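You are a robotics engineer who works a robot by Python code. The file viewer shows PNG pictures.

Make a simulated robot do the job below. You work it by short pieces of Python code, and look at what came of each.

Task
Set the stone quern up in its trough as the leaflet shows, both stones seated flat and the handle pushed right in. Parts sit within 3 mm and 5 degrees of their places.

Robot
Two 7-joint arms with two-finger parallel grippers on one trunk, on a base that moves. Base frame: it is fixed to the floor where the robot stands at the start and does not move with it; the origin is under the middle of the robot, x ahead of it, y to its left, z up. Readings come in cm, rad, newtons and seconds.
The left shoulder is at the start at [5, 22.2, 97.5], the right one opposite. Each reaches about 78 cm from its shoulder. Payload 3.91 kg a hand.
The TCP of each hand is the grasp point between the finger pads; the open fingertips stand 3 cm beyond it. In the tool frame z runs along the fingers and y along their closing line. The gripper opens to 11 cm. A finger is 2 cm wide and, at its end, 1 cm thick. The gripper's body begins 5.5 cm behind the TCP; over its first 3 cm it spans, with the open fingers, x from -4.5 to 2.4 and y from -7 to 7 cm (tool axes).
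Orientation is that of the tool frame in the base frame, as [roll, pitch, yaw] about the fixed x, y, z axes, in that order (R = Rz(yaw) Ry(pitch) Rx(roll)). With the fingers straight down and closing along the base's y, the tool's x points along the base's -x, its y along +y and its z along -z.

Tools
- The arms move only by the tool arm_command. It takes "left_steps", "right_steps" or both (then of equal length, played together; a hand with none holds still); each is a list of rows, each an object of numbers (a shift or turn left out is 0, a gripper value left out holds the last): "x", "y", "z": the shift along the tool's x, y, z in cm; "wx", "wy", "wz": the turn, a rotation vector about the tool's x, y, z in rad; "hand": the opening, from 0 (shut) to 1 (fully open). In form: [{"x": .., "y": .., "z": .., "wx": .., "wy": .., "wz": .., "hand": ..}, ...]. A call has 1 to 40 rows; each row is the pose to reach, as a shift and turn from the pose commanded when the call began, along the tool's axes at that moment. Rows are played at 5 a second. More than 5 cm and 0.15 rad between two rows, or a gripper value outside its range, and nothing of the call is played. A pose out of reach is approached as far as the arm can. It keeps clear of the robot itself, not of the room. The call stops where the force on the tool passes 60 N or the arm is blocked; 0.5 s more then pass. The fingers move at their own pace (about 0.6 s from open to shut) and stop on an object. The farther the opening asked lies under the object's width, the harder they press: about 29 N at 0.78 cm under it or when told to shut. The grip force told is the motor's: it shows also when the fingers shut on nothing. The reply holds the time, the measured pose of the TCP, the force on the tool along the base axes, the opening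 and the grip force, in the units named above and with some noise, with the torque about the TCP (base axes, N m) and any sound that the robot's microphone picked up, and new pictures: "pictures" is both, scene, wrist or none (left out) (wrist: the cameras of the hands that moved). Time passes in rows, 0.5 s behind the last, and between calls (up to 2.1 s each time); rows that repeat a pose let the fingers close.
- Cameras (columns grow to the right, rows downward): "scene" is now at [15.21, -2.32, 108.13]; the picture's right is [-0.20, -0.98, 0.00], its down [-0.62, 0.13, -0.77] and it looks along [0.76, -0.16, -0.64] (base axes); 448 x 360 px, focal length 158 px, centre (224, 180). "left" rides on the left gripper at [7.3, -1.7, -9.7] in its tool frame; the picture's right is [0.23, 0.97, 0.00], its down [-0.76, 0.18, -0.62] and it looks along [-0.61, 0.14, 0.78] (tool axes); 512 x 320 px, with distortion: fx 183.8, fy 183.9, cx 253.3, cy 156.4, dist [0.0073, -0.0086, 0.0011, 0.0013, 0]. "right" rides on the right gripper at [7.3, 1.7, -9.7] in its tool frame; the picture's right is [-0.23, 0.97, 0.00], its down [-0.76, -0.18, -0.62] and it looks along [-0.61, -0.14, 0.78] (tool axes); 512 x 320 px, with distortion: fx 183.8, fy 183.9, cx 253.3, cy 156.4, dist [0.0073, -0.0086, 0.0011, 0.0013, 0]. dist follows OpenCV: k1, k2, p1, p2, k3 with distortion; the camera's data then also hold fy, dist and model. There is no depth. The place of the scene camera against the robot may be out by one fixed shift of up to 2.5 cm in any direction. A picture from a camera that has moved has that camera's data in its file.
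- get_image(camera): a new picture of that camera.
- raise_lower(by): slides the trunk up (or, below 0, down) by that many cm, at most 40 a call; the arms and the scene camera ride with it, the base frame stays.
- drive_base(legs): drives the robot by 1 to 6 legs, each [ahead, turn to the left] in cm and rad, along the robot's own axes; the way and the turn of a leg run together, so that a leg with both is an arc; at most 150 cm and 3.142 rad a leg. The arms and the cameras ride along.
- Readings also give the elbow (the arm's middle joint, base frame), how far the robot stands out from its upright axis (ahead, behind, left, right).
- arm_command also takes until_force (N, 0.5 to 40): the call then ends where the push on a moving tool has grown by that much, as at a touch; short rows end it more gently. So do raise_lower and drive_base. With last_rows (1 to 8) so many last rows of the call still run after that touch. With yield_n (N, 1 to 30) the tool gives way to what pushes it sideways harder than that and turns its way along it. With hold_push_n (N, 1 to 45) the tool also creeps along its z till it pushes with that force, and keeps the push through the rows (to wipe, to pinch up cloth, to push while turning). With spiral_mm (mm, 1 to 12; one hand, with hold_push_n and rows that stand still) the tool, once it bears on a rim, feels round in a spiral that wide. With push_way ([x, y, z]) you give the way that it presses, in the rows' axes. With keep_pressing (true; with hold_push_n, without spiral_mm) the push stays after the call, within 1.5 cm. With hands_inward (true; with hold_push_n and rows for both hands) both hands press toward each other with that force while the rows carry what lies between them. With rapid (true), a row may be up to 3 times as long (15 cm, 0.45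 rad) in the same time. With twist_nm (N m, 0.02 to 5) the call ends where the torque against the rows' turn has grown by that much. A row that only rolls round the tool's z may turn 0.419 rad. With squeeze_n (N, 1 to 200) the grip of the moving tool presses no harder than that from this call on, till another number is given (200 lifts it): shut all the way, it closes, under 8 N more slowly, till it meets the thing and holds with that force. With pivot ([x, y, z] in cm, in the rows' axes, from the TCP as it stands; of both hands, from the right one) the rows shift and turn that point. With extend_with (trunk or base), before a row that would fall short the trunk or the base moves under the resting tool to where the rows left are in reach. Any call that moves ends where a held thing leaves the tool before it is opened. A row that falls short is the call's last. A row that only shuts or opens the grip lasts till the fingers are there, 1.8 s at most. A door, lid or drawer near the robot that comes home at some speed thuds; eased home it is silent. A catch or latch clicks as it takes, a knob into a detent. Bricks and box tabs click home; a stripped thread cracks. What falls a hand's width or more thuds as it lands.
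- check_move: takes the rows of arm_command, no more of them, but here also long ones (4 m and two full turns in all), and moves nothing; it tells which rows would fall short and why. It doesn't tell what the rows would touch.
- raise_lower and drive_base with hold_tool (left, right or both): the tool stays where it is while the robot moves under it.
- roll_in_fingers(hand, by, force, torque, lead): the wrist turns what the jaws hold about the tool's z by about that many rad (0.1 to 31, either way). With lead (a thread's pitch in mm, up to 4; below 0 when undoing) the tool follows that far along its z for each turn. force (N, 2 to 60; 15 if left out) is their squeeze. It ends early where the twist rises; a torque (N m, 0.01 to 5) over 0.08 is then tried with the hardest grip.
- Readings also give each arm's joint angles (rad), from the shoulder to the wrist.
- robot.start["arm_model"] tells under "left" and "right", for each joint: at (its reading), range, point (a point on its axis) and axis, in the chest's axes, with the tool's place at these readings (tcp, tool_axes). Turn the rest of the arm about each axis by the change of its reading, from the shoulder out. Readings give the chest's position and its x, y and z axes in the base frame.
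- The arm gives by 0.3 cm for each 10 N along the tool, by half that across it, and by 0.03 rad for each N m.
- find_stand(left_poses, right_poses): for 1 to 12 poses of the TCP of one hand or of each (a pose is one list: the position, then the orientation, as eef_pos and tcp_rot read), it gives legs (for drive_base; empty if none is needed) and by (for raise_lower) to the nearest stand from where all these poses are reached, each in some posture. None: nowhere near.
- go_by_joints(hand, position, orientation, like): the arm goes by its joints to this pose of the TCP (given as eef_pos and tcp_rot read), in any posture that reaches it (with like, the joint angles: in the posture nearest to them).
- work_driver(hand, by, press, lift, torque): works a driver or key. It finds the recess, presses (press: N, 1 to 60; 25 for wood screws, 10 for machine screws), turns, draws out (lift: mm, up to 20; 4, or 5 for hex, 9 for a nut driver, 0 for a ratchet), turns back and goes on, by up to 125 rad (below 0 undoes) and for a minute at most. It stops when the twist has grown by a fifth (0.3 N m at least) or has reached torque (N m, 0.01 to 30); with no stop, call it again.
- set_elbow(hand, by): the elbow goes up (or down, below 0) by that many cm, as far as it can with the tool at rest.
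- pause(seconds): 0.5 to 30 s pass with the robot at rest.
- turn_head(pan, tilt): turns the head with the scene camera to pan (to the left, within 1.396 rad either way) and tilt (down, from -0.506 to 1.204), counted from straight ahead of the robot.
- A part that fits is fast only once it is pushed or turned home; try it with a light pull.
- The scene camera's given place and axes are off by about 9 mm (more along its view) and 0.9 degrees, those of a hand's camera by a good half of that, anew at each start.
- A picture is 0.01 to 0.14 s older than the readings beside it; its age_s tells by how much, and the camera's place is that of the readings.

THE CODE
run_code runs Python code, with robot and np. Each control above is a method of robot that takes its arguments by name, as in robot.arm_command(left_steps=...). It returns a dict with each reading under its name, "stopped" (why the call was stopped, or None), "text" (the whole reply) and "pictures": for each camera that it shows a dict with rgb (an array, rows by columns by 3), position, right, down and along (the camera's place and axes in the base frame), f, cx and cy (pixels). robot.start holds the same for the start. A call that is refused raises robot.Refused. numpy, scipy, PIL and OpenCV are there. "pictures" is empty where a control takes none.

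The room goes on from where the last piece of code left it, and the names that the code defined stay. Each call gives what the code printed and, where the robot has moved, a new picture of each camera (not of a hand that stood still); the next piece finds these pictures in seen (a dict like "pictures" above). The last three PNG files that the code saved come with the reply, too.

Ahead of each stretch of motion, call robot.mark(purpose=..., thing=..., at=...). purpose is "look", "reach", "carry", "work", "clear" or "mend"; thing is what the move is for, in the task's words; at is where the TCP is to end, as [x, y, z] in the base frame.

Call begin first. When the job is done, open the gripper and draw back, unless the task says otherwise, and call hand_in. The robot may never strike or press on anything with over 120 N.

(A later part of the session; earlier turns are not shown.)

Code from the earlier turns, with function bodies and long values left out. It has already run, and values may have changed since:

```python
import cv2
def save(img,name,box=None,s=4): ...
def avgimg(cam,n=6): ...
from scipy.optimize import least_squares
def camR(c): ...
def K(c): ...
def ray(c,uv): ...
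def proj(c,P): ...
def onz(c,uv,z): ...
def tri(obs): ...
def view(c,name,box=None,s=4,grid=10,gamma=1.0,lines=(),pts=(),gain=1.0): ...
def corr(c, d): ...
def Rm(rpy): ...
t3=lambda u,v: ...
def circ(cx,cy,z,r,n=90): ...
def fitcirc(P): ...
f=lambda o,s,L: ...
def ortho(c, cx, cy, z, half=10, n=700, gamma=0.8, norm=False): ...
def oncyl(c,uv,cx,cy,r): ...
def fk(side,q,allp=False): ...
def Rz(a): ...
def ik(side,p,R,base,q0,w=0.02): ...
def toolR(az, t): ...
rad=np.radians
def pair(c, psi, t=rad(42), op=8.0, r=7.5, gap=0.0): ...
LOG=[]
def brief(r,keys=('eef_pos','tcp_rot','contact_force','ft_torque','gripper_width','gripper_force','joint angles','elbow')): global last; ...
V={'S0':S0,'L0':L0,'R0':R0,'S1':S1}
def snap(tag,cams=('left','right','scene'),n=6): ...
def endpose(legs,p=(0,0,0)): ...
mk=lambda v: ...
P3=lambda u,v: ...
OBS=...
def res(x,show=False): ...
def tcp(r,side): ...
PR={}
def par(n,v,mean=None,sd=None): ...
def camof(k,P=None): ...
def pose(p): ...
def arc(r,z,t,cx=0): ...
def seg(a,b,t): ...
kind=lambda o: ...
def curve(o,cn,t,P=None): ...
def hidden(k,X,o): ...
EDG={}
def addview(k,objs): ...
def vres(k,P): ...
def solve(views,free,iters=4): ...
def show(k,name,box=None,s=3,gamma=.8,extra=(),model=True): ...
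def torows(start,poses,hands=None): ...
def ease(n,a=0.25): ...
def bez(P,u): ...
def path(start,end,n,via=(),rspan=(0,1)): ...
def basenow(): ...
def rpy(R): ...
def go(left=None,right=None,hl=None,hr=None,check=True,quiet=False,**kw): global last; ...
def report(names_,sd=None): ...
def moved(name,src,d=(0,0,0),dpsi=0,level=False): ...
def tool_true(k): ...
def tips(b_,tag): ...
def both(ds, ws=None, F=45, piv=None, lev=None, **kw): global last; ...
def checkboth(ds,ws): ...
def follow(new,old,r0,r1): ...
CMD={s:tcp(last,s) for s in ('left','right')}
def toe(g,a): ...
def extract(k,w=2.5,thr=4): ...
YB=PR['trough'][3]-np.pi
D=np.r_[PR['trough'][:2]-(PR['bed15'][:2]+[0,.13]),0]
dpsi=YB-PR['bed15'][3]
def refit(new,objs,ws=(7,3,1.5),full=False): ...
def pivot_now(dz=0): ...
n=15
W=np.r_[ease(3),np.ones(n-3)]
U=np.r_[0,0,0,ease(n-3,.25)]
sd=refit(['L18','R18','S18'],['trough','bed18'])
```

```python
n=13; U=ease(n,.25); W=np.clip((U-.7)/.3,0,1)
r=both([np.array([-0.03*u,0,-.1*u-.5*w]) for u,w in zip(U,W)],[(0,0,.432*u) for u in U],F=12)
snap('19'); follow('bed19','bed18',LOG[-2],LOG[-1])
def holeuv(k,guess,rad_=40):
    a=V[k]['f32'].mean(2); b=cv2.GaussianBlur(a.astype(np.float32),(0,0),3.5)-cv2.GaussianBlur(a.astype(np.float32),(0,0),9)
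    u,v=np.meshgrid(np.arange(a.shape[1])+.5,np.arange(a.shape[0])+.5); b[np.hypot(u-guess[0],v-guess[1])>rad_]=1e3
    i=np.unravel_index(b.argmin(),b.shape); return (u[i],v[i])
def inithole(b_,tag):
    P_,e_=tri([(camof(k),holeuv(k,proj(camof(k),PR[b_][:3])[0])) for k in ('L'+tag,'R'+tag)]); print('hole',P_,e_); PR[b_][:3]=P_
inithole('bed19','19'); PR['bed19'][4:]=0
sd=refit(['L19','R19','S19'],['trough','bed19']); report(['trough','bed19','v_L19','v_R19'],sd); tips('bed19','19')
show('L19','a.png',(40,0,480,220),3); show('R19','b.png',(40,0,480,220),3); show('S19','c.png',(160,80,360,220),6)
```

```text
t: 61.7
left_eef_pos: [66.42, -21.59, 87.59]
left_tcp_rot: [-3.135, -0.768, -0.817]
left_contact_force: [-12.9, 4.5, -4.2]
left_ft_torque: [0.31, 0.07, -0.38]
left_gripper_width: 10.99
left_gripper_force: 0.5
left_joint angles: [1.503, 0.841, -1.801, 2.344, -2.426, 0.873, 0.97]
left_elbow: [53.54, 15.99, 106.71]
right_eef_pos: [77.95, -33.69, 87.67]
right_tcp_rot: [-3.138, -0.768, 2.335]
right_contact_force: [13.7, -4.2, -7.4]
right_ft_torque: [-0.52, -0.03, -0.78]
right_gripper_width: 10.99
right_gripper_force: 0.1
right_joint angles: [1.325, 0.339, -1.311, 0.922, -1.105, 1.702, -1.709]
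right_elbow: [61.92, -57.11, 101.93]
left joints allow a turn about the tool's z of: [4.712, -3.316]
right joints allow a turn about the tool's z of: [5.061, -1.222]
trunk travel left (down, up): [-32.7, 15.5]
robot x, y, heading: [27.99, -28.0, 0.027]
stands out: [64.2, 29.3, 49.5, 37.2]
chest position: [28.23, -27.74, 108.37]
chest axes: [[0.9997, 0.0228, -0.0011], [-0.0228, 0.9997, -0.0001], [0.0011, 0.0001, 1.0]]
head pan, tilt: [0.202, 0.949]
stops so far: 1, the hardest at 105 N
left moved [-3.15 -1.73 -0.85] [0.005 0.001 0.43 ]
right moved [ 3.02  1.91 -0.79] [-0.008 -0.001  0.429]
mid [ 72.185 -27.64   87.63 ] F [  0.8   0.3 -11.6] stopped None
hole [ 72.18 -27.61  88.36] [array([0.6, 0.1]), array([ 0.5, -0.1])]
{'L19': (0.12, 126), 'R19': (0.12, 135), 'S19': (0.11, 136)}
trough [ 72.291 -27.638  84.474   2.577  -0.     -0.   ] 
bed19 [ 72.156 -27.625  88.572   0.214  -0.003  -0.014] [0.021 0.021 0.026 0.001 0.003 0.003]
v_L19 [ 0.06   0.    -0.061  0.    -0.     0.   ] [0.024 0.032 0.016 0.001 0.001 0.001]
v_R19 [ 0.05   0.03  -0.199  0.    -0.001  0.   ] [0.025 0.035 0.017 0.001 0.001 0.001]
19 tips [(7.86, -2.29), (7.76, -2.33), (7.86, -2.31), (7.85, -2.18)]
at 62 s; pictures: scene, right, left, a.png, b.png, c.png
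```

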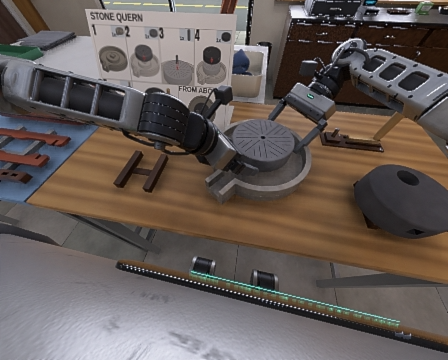

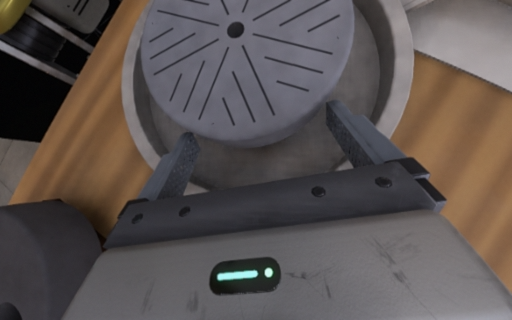

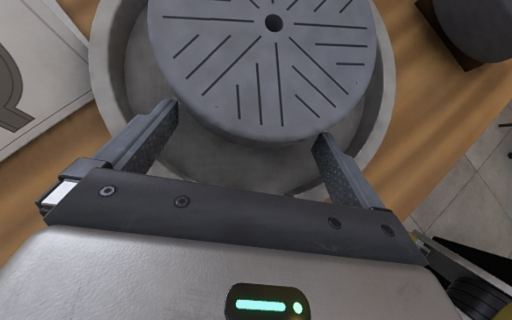

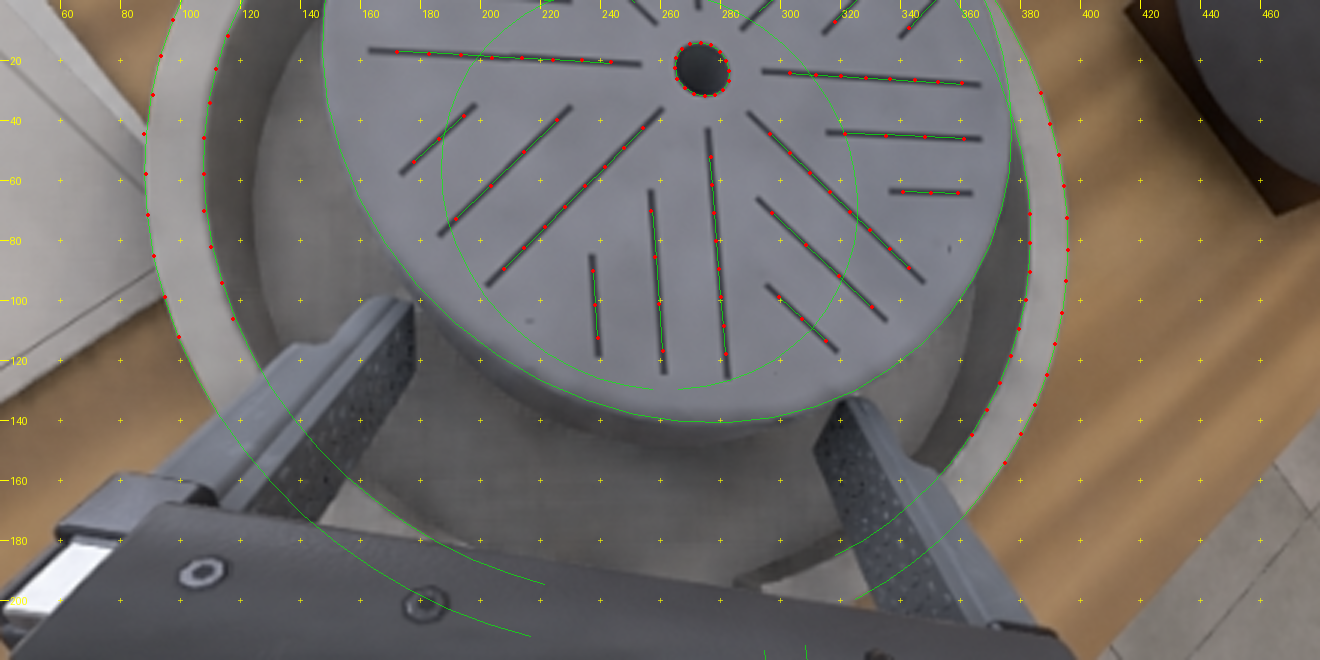

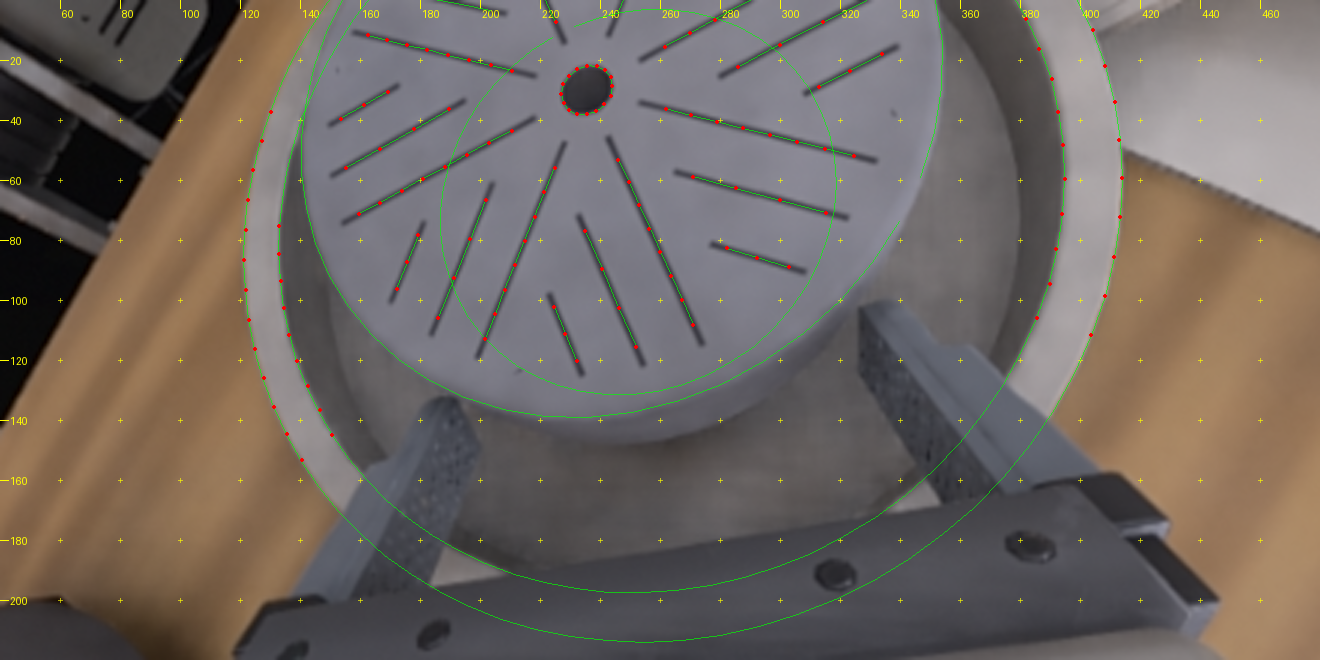

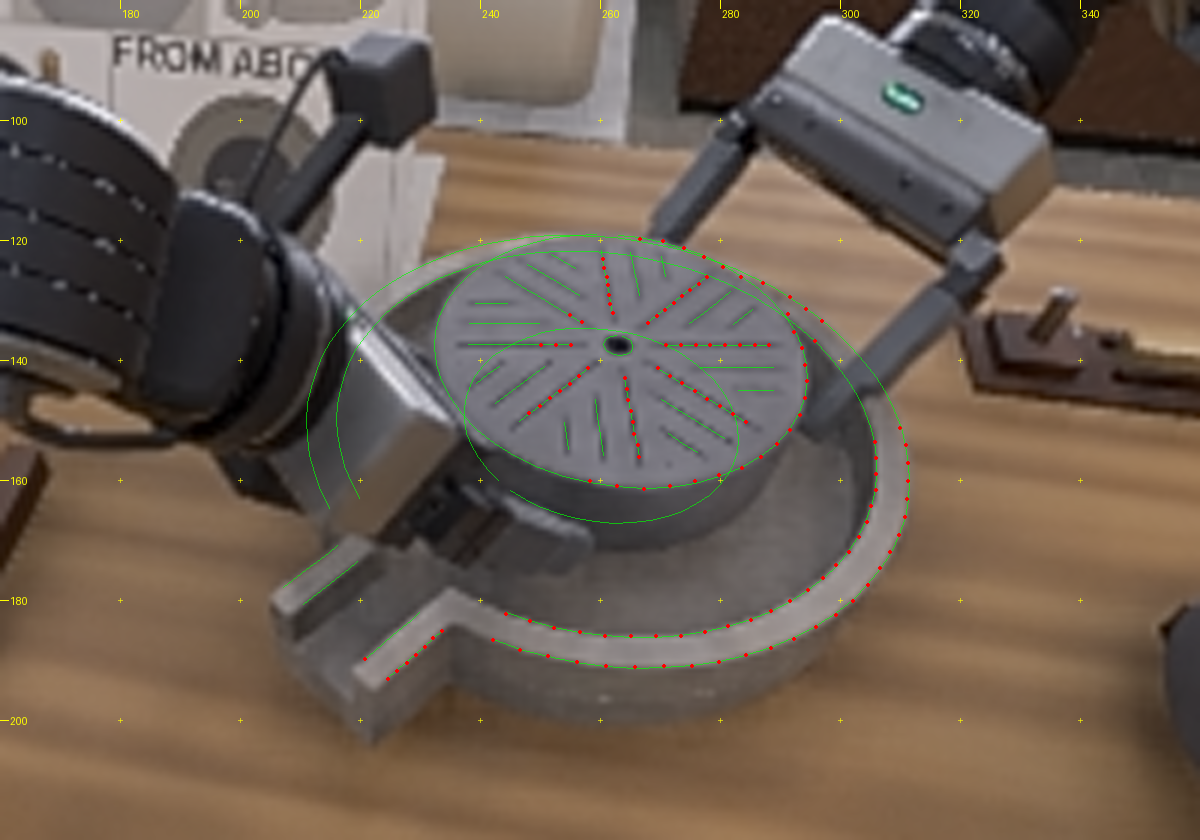

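```python
print('pin top',tri([(camof('R2'),(230+797/14,115+372/14)),(camof('S2'),(310+320/12,100+348/12)),(camof('S0'),(275+203/12,75+374/12))]))
print('pin foot',tri([(camof('R2'),(230+787/14,115+308/14)),(camof('S2'),(310+275/12,100+436/12)),(camof('S0'),(275+188/12,75+438/12))]))
print('block corner',tri([(camof('R2'),(230+848/14,115+226/14)),(camof('S2'),(310+208/12,100+483/12))]))
print('handle top',tri([(camof(k),uv) for k,uv in OBS['htop'][0]]))
print('tenon end',tri([(camof('R2'),(230+610/14,115+360/14)),(camof('S2'),(310+460/12,100+442/12))]))
```

```text
pin top (array([ 86.47, -50.06,  84.14]), [array([0.3, 0.1]), array([0.7, 0.1]), array([-0.2,  0.1])])
pin foot (array([ 86.11, -50.02,  81.77]), [array([ 0. , -0.1]), array([ 0.1, -0.3]), array([0. , 0.1])])
block corner (array([ 84.42, -48.34,  81.22]), [array([-0.1, -0.1]), array([-0.1, -0.2])])
handle top (array([ 86.77, -62.02,  91.88]), [array([-0.6,  0.1]), array([ 0.1, -0.3]), array([ 0.3, -0.6]), array([-0.1,  0.4])])
tenon end (array([ 86.59, -54.53,  81.93]), [array([-0.1, -0.1]), array([-0.1, -0.1])])
at 62 s; pictures: none, as the robot has not moved
```

```python
def estcmd(s):
    p,R=tcp(last,s); F=np.array(last[s+'_contact_force']); return (p-F*[.03,.03,.055],CMD[s][1])
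CMD={s:estcmd(s) for s in CMD}
hd=lambda s:(lambda h:h/np.linalg.norm(h))(CMD[s][1][:,2]*[1,1,0])
PIN=np.array([86.4,-50.05,84.15]); RP=toolR(rad(93),rad(90))
n=14; p=CMD['right'][0]
pr=path(CMD['right'],(PIN+[0,0,4.8],RP),n,via=[p-hd('right')*4+[0,0,.5],p-hd('right')*7+[0,0,8],PIN+[0,0,8]],rspan=(.08,.95))
p=CMD['left'][0]
pl=path(CMD['left'],(p-hd('left')*3.0+[2,4,4],Rz(-.35)@CMD['left'][1]),n,via=[p-hd('left')*3.5+[0,0,.2]],rspan=(.25,1))
hr=list(np.interp(np.arange(n),[4,11],[1,3.5/11]))
for (p,R),h in zip(pr,hr):
    Q=np.array([p+R@[a,b*h*5.5,3] for a in(1,-1) for b in (1,-1)]); print(p.round(1),np.hypot(*(Q[:,:2]-PR['trough'][:2]).T).round(1),Q[:,2].min().round(1))
robot.mark(purpose='reach',thing='pivot pin',at=[86.4,-50.05,85.8])
r=go(left=pl,right=pr,hr=hr)
snap('20'); moved('bed','bed19',(0.05,0,-.07)); PR['bed'][4:]=0
sd=refit(['L20','R20','S20'],['trough','bed']); report(['trough','bed','v_L20','v_R20'],sd)
show('L20','a.png',(40,0,480,220),3); show('R20','b.png',(170,50,330,180),8,.6,model=False); show('S20','c.png',(200,80,420,220),6)
```

```text
[ 77.7 -33.7  88.1] [7.2 8.  8.3 9. ] 85.2
[ 78.1 -34.2  88.3] [7.7 8.5 8.9 9.5] 85.4
[ 78.9 -35.   88.8] [ 8.8  9.1 10.  10.3] 85.9
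[ 79.8 -36.1  89.8] [10.5 10.1 11.9 11.5] 86.6
[ 80.9 -37.6  90.8] [12.6 11.4 14.  12.9] 87.5
[ 81.9 -39.3  91.7] [14.5 12.8 16.1 14.6] 88.3
[ 82.9 -41.3  92.3] [16.8 14.8 18.4 16.6] 88.8
[ 83.8 -43.4  92.4] [19.2 17.  20.9 18.9] 89.0
[ 84.8 -45.6  92.2] [21.6 19.4 23.4 21.3] 88.8
[ 85.5 -47.6  91.5] [23.9 21.6 25.6 23.5] 88.2
[ 86.1 -49.2  90.5] [25.6 23.5 27.3 25.4] 87.4
[ 86.3 -49.9  89.7] [26.3 24.6 28.  26.4] 86.6
[ 86.4 -50.   89.1] [26.5 24.8 28.2 26.6] 86.1
[ 86.4 -50.   89. ] [26.5 24.8 28.2 26.6] 86.0
t: 65.4
left_eef_pos: [66.75, -15.37, 92.03]
left_tcp_rot: [-3.128, -0.788, -1.149]
left_contact_force: [0.4, 0.9, -0.1]
left_ft_torque: [-0.05, 0.01, 0.03]
left_gripper_width: 10.99
left_gripper_force: 0.0
left_joint angles: [1.775, 1.126, -1.927, 2.257, -1.569, 0.595, -0.073]
left_elbow: [46.36, 21.08, 111.04]
right_eef_pos: [86.36, -49.74, 88.78]
right_tcp_rot: [-3.138, -0.002, 1.634]
right_contact_force: [0.2, 0.4, -0.4]
right_ft_torque: [-0.01, 0.03, 0.03]
right_gripper_width: 3.47
right_gripper_force: 0.1
right_joint angles: [1.55, 0.532, -1.56, 1.04, -1.583, 1.564, -1.103]
right_elbow: [60.39, -62.53, 108.1]
left joints allow a turn about the tool's z of: [2.793, -2.967]
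right joints allow a turn about the tool's z of: [4.014, -1.92]
trunk travel left (down, up): [-32.7, 15.5]
robot x, y, heading: [27.99, -28.0, 0.027]
stands out: [63.5, 29.3, 54.8, 41.6]
chest position: [28.14, -27.84, 108.57]
chest axes: [[0.9997, 0.0228, 0.0], [-0.0228, 0.9997, 0.0], [0.0, 0.0, 1.0]]
head pan, tilt: [0.202, 0.949]
stops so far: 1, the hardest at 105 N
left off aim [0.072 0.241 0.209] [-0.003 -0.001  0.002]
right off aim [-0.04  0.31 -0.17] [0.002 0.004 0.011]
{'L20': (0.11, 167), 'R20': (0.26, 13), 'S20': (0.12, 223)}
trough [ 72.291 -27.638  84.474   2.577  -0.     -0.   ] 
bed [ 72.301 -27.651  88.475   0.192   0.002   0.003] [0.027 0.033 0.039 0.004 0.005 0.005]
v_L20 [ 0.01  -0.092 -0.004  0.001  0.     0.   ] [0.028 0.026 0.023 0.001 0.001 0.001]
v_R20 [-0.017 -0.016 -0.024  0.    -0.     0.   ] [0.05  0.042 0.042 0.001 0.001 0.001]
at 65 s; pictures: scene, right, left, a.png, b.png, c.png
```

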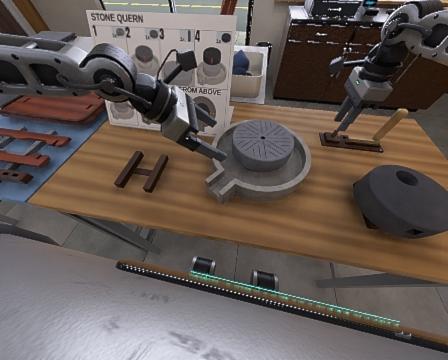

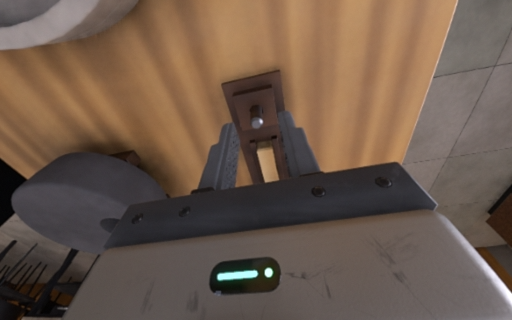

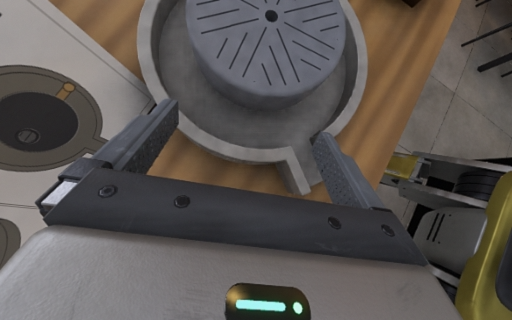

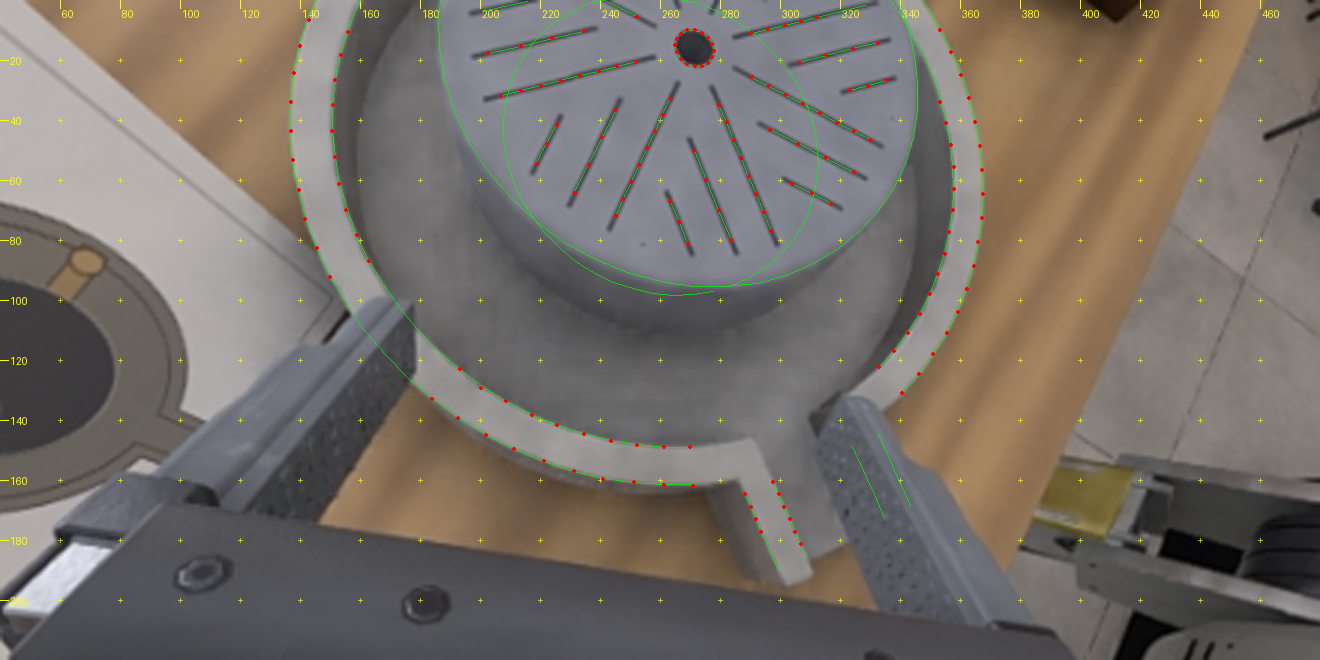

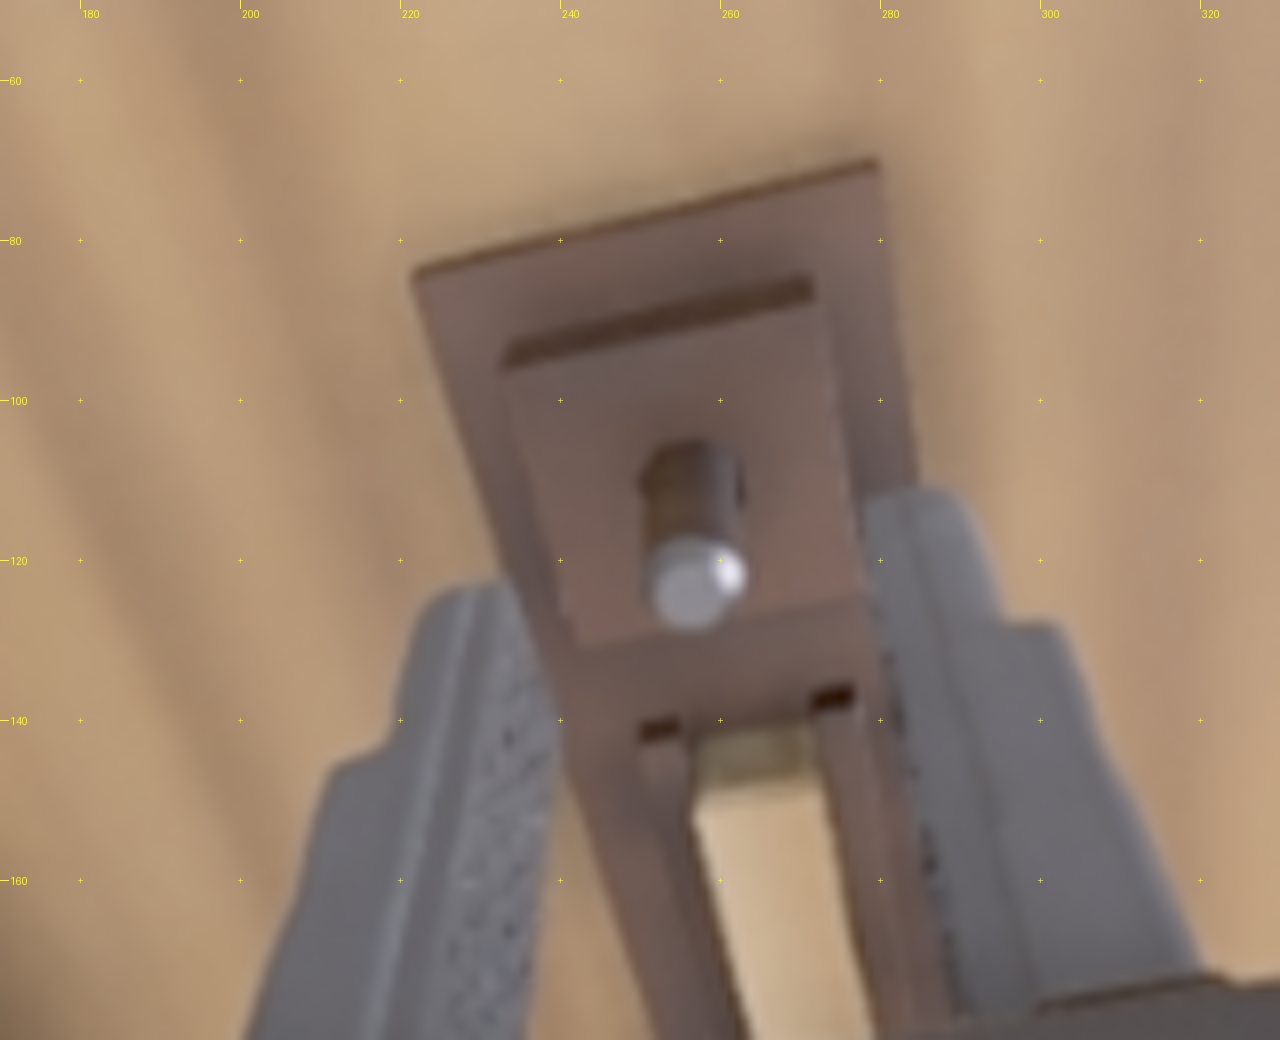

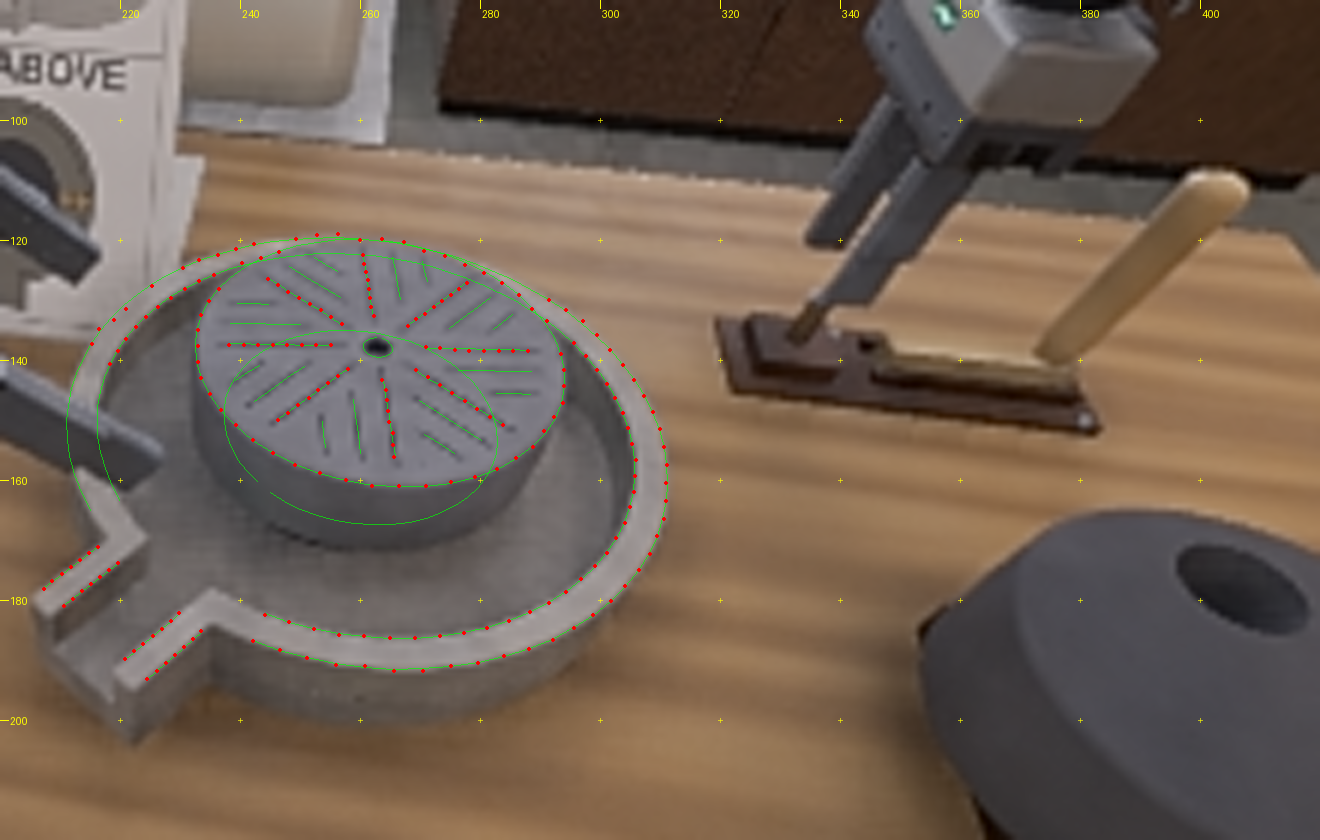

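```python
PT,e_=tri([(camof('R20'),(256.25,124.25)),(camof('R2'),(230+797/14,115+372/14)),(camof('S2'),(310+320/12,100+348/12)),(camof('S0'),(275+203/12,75+374/12))]); print(PT,e_)
PT=onz(camof('R20'),(256.25,124.25),PT[2]); PF=onz(camof('R20'),(256.5,110.9),81.4); print(PT,PF)
print(tri([(camof('R20'),(170+503/8,50+373/8)),(camof('S2'),(310+208/12,100+483/12))]))
for s in CMD: CMD[s]=(tcp(last,s)[0]*.8+CMD[s][0]*.2,CMD[s][1])
tgt=np.r_[PT[:2],PT[2]-1.4+3]
robot.mark(purpose='reach',thing='pivot pin',at=[float(v) for v in tgt])
pr=path(CMD['right'],(tgt,RP),5)+[(tgt,RP)]
r=go(right=pr,hr=[3.2/11,2.8/11,2.5/11,2.2/11,2.0/11,0])
snap('21',('right','scene')); addview('R21',[]); EDG['R21']=[]
show('R21','a.png',(200,80,320,180),8,.6,model=False)
```

```text
[ 86.38 -50.04  84.2 ] [array([ 0.5, -0.5]), array([ 0.3, -0.1]), array([0.8, 0.1]), array([-0.1,  0. ])]
[ 86.329 -50.083  84.2  ] [ 86.375 -50.061  81.4  ]
(array([ 84.27, -48.27,  81.26]), [array([-0. ,  0.5]), array([-0.2,  0. ])])
t: 67.3
left_eef_pos: [66.75, -15.38, 92.02]
left_tcp_rot: [-3.128, -0.788, -1.149]
left_contact_force: [-0.3, -0.4, 0.0]
left_ft_torque: [0.0, 0.02, 0.04]
left_gripper_width: 10.99
left_gripper_force: 0.1
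left_joint angles: [1.773, 1.126, -1.927, 2.257, -1.571, 0.595, -0.073]
left_elbow: [46.36, 21.08, 111.04]
right_eef_pos: [86.21, -50.0, 85.87]
right_tcp_rot: [-3.138, -0.002, 1.625]
right_contact_force: [0.1, 0.5, 0.6]
right_ft_torque: [0.02, -0.01, -0.01]
right_gripper_width: 1.05
right_gripper_force: 29.1
right_joint angles: [1.501, 0.539, -1.571, 1.042, -1.6, 1.511, -1.098]
right_elbow: [60.62, -62.72, 106.79]
right joints allow a turn about the tool's z of: [4.014, -1.745]
trunk travel left (down, up): [-32.7, 15.5]
robot x, y, heading: [27.99, -28.0, 0.027]
stands out: [63.3, 29.3, 54.8, 41.8]
chest position: [28.14, -27.84, 108.57]
chest axes: [[0.9997, 0.0228, 0.0], [-0.0228, 0.9997, 0.0], [0.0, 0.0, 1.0]]
head pan, tilt: [0.202, 0.949]
stops so far: 1, the hardest at 105 N
right off aim [-0.119  0.083  0.07 ] [0.002 0.004 0.002]
at 67 s; pictures: scene, right, a.png
```

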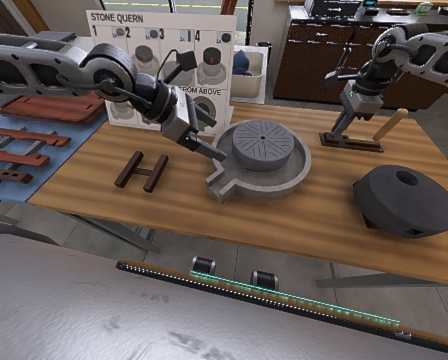

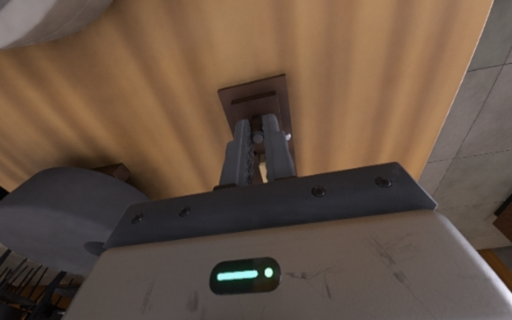

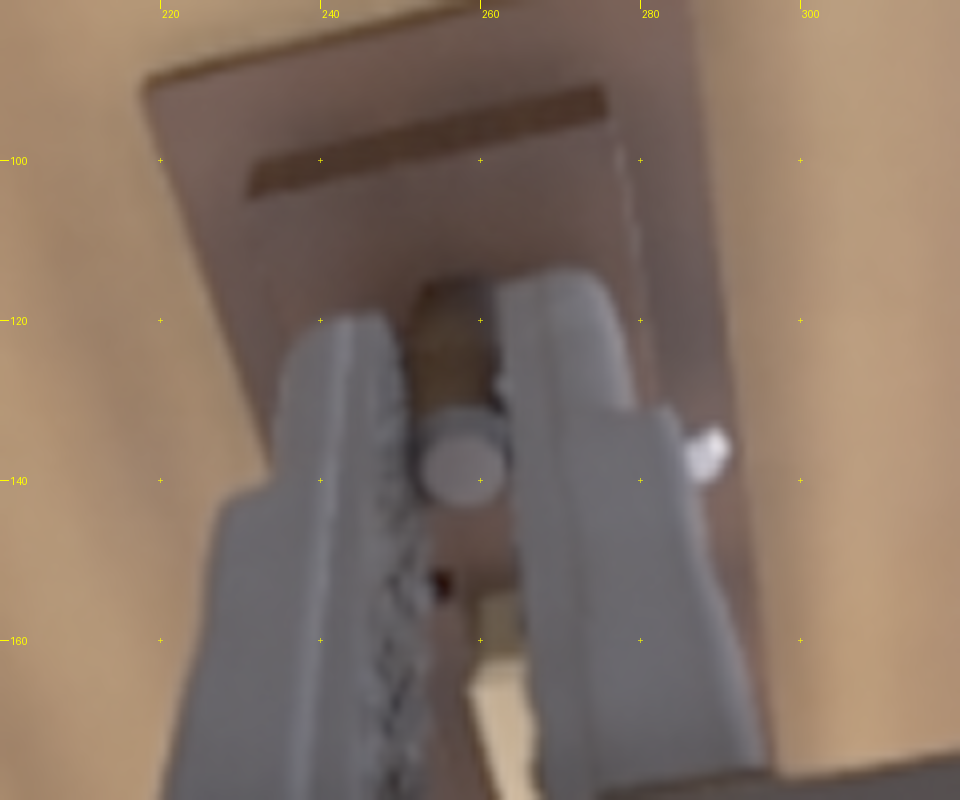

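```python
print('pin top in tool',RP.T@(onz(camof('R21'),(200+465/8,80+470/8),84.2)-tcp(last,'right')[0]))
HOLE=PR['bed'][:3].copy()
p=CMD['right'][0]; tgt=HOLE+[0,0.05,6.7]
pr=path(CMD['right'],(tgt,RP),18,via=[p+[0,0,4],p+[0,0,8],p+[0,0,14],tgt+[0,0,4]])
for q,_ in pr: print(q.round(1),np.hypot(*(q[:2]-HOLE[:2])).round(1))
robot.mark(purpose='carry',thing='pivot pin',at=[72.3,-27.6,92.3])
r=go(right=pr)
snap('22')
sd=refit(['L22','R22','S22'],['trough','bed'],ws=(4,1.5)); report(['bed','v_L22','v_R22'],sd)
show('L22','a.png',(200,0,340,80),8,.7,model=False); show('R22','b.png',(170,30,350,190),6,.7); show('S22','c.png',(230,95,300,160),14,.7,model=False)
```

```text
pin top in tool [-0.303  0.002  1.67 ]
[ 86.3 -50.1  86. ] 26.5
[ 86.3 -50.1  86.5] 26.5
[ 86.3 -50.1  87.3] 26.5
[ 86.3 -50.1  88.5] 26.4
[ 86.2 -49.9  90. ] 26.3
[ 86.  -49.6  91.5] 25.8
[ 85.6 -48.8  93. ] 25.0
[ 84.8 -47.6  94.4] 23.6
[ 83.7 -45.9  95.7] 21.5
[ 82.2 -43.5  96.7] 18.7
[ 80.4 -40.5  97.4] 15.2
[ 78.3 -37.2  97.7] 11.2
[ 76.1 -33.7  97.7] 7.1
[ 74.2 -30.6  97.2] 3.5
[ 73.  -28.7  96.5] 1.2
[ 72.4 -27.8  95.8] 0.2
[ 72.3 -27.6  95.3] 0.0
[ 72.3 -27.6  95.2] 0.1
t: 71.1
left_eef_pos: [66.74, -15.37, 92.08]
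left_tcp_rot: [-3.128, -0.788, -1.149]
left_contact_force: [-0.1, -0.5, 0.2]
left_ft_torque: [0.0, 0.0, 0.02]
left_gripper_width: 10.99
left_gripper_force: 0.0
left_joint angles: [1.777, 1.127, -1.925, 2.257, -1.566, 0.599, -0.073]
left_elbow: [46.36, 21.08, 111.04]
right_eef_pos: [72.17, -27.51, 95.31]
right_tcp_rot: [-3.138, -0.002, 1.625]
right_contact_force: [0.5, -0.1, -1.0]
right_ft_torque: [0.01, 0.0, 0.01]
right_gripper_width: 1.05
right_gripper_force: 29.0
right_joint angles: [1.677, 0.253, -1.518, 1.534, -1.466, 1.653, -0.314]
right_elbow: [62.92, -54.58, 111.56]
right joints allow a turn about the tool's z of: [3.316, -2.618]
trunk travel left (down, up): [-32.7, 15.5]
robot x, y, heading: [27.99, -28.0, 0.027]
stands out: [49.7, 29.3, 54.8, 33.5]
chest position: [28.17, -27.7, 108.49]
chest axes: [[0.9997, 0.0228, 0.0], [-0.0228, 0.9997, 0.0], [0.0, 0.0, 1.0]]
head pan, tilt: [0.202, 0.949]
stops so far: 1, the hardest at 105 N
right off aim [-0.131  0.091  0.135] [0.002 0.004 0.002]
{'L22': (0.11, 164), 'R22': (0.12, 167), 'S22': (0.12, 204)}
bed [ 72.301 -27.651  88.475   0.192   0.002   0.003] 
v_L22 [ 0.003 -0.094 -0.001  0.001  0.     0.   ] [0.022 0.023 0.019 0.001 0.001 0.001]
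v_R22 [-0.003 -0.063  0.012  0.001 -0.002 -0.001] [0.021 0.022 0.022 0.001 0.001 0.001]
at 71 s; pictures: scene, right, a.png, b.png, c.png
```

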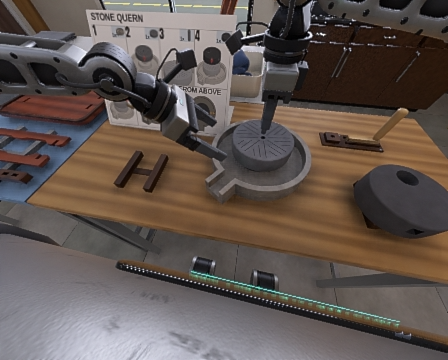

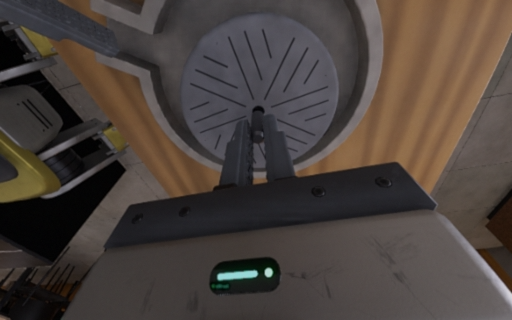

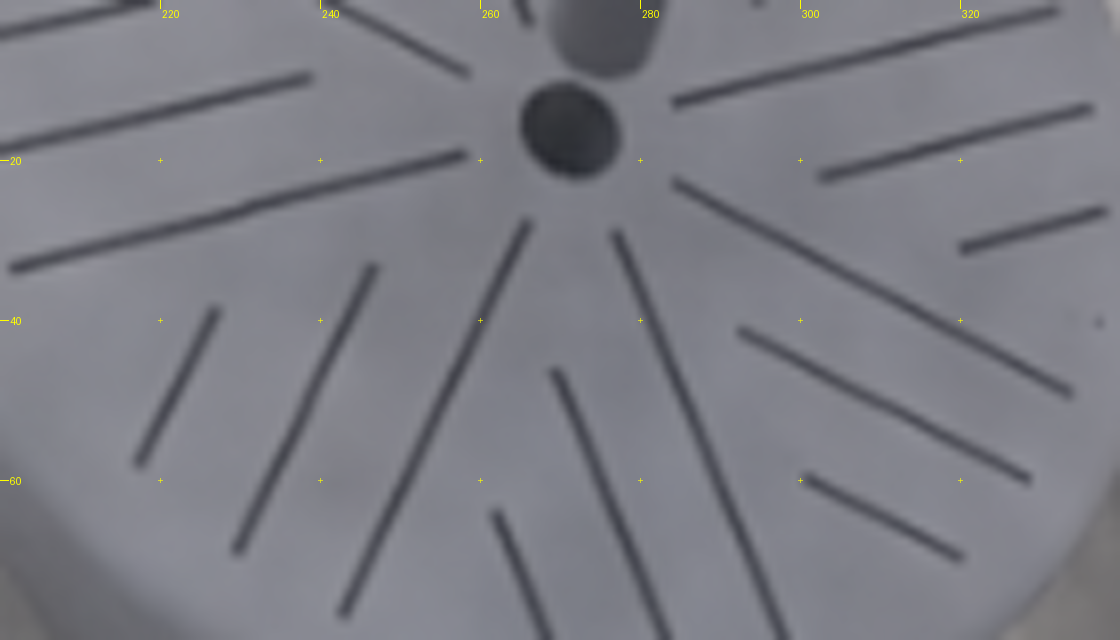

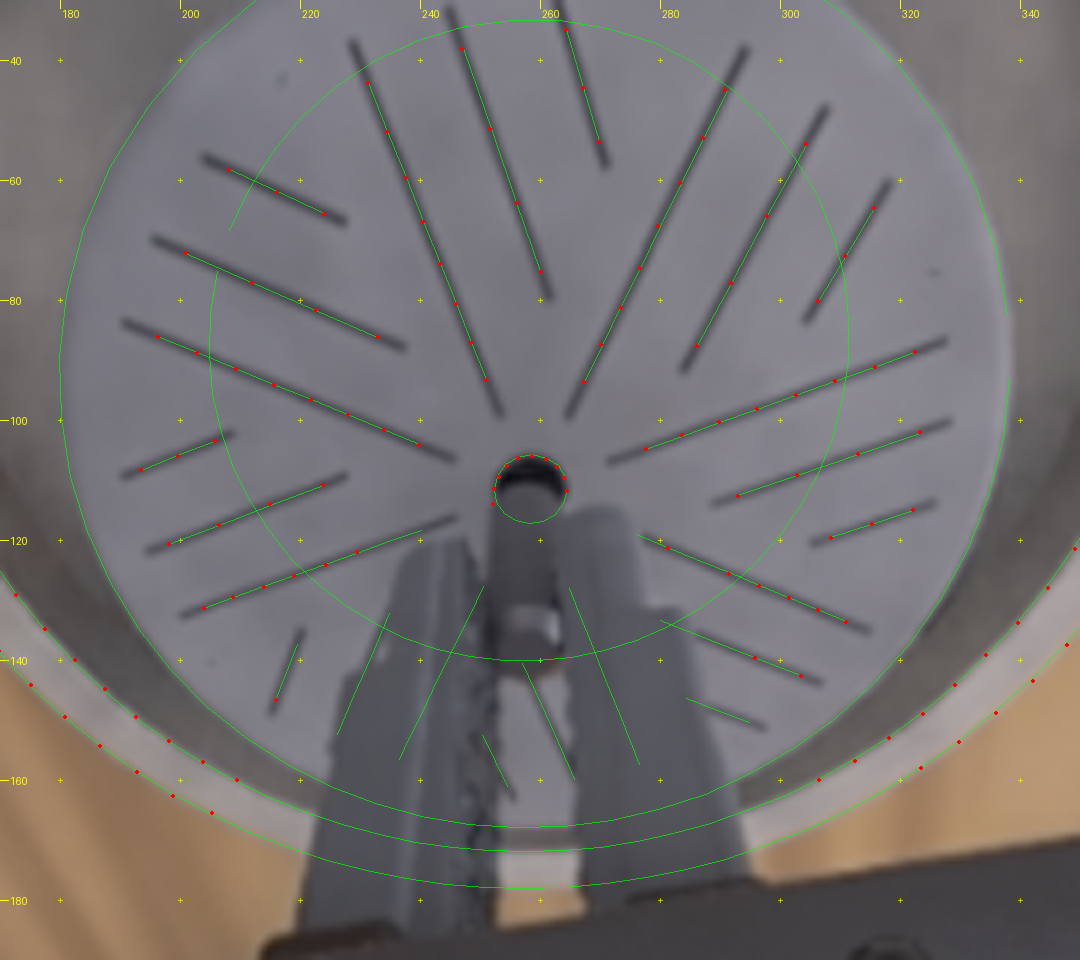

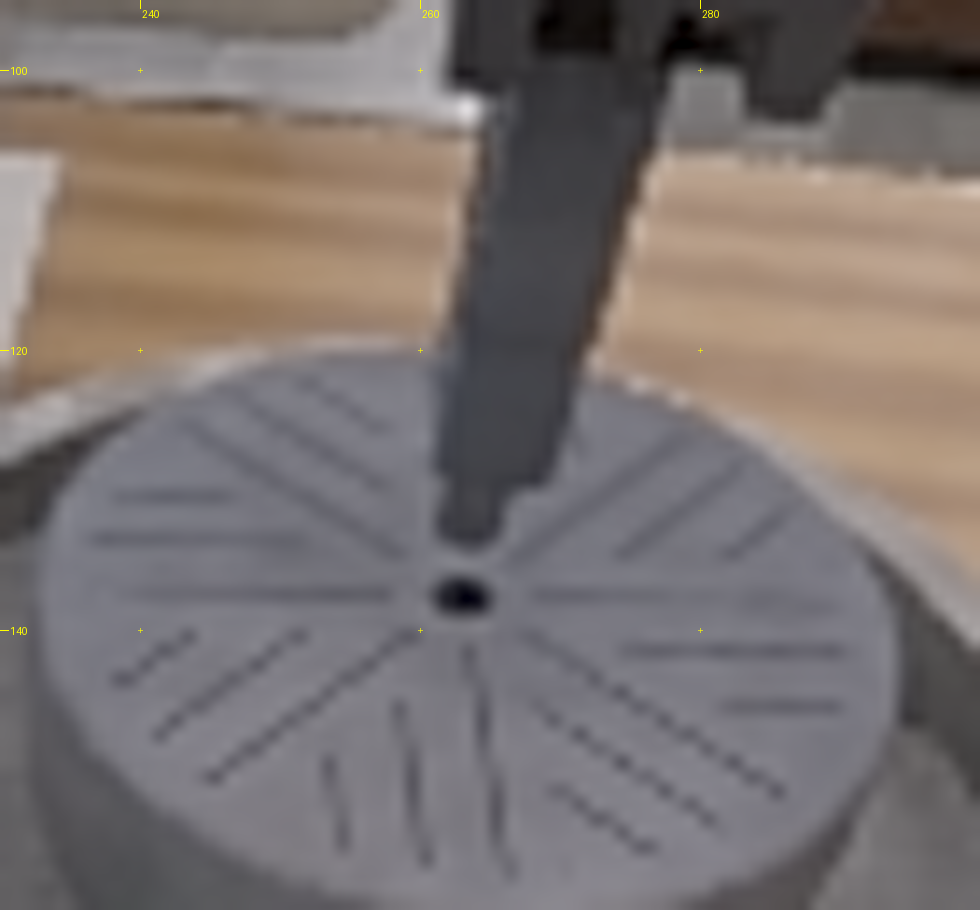

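```python
def sdcyl(Q,x,y,zb,zt,r):
    a=np.hypot(Q[...,0]-x,Q[...,1]-y)-r; b=np.maximum(zb-Q[...,2],Q[...,2]-zt)
    return np.minimum(np.maximum(a,b),0)+np.hypot(np.maximum(a,0),np.maximum(b,0))
sil={'L22':f((200,0),8,[(550,15),(666,12),(655,45),(575,67),(608,79),(635,73)]),'R22':f((170,30),6,[(493,520),(564,500),(528,481),(505,492),(552,488)]),'S22':f((230,95),14,[(437,515),(505,512),(470,550)])}
def rs(v):
    o=[]
    for k,uv in sil.items():
        c=camof(k); d=ray(c,uv); L=np.linalg.norm(HOLE-c['position']); Q=c['position']+d[:,None]*np.linspace(L-6,L+2,1600)[None,:,None]
        o+=list(sdcyl(Q,v[0],v[1],v[2],95,v[3]).min(1)*c['f']/L)
    return np.array(o)
s_=least_squares(rs,[72.2,-27.7,89.7,.55],diff_step=1e-5); print(s_.x,s_.fun,HOLE)
```

```text
[ 72.287 -27.473  89.896   0.61 ] [-0.636  0.281  0.3   -0.3   -0.139  0.048 -0.398  0.152  0.316 -0.058  0.183 -0.037 -0.316 -0.191] [ 72.301 -27.651  88.475]
at 71 s; pictures: none, as the robot has not moved
```

```python
p=CMD['right'][0]; c_=np.array([0.02,-0.19,0])
dz=[.25,.6,1.0,1.3,1.6,1.9,2.2,2.5,2.8,3.05,3.3,3.5,3.65]
robot.mark(purpose='work',thing='pivot pin',at=[72.3,-27.7,91.8])
r=go(right=[(p+c_*min(1,(i+1)/2)-[0,0,z],RP) for i,z in enumerate(dz)],until_force=8)
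snap('23')
sd=refit(['L23','R23','S23'],['trough','bed'],ws=(4,1.5))
show('L23','a.png',(200,0,340,80),8,.7,model=False); show('R23','b.png',(200,70,320,170),8,.7,model=False); show('S23','c.png',(230,95,300,160),14,.7,model=False)
```

```text
t: 74.6
left_eef_pos: [66.73, -15.37, 92.07]
left_tcp_rot: [-3.128, -0.788, -1.149]
left_contact_force: [-0.1, 0.2, -0.2]
left_ft_torque: [0.0, 0.0, 0.0]
left_gripper_width: 10.99
left_gripper_force: 0.1
left_joint angles: [1.777, 1.127, -1.925, 2.257, -1.566, 0.599, -0.073]
left_elbow: [46.36, 21.08, 111.04]
right_eef_pos: [72.16, -27.67, 92.1]
right_tcp_rot: [-3.139, -0.002, 1.625]
right_contact_force: [-0.6, 0.0, 0.8]
right_ft_torque: [0.03, -0.01, 0.01]
right_gripper_width: 1.05
right_gripper_force: 29.4
right_joint angles: [1.621, 0.265, -1.555, 1.553, -1.517, 1.599, -0.314]
right_elbow: [62.79, -55.1, 110.18]
right joints allow a turn about the tool's z of: [3.316, -2.618]
trunk travel left (down, up): [-32.7, 15.5]
robot x, y, heading: [27.99, -28.0, 0.027]
stands out: [49.8, 29.3, 54.8, 33.7]
chest position: [28.17, -27.7, 108.48]
chest axes: [[0.9997, 0.0228, 0.0], [-0.0228, 0.9997, 0.0], [0.0, 0.0, 1.0]]
head pan, tilt: [0.202, 0.949]
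stops so far: 1, the hardest at 105 N
stopped in row 13 (right hand): the force on the tool changed by as much as was asked; the commanded pose now lies on the row's line, as far along as the tool got
right off aim [-0.161  0.121  0.575] [0.002 0.003 0.002]
STOPPED stopped in row 13 (right hand): the force on the tool changed by as much as was asked; the commanded pose now lies on the row's line, as far along as the tool got
{'L23': (0.12, 129), 'R23': (0.12, 148), 'S23': (0.12, 184)}
at 75 s; pictures: scene, right, a.png, b.png, c.png
```

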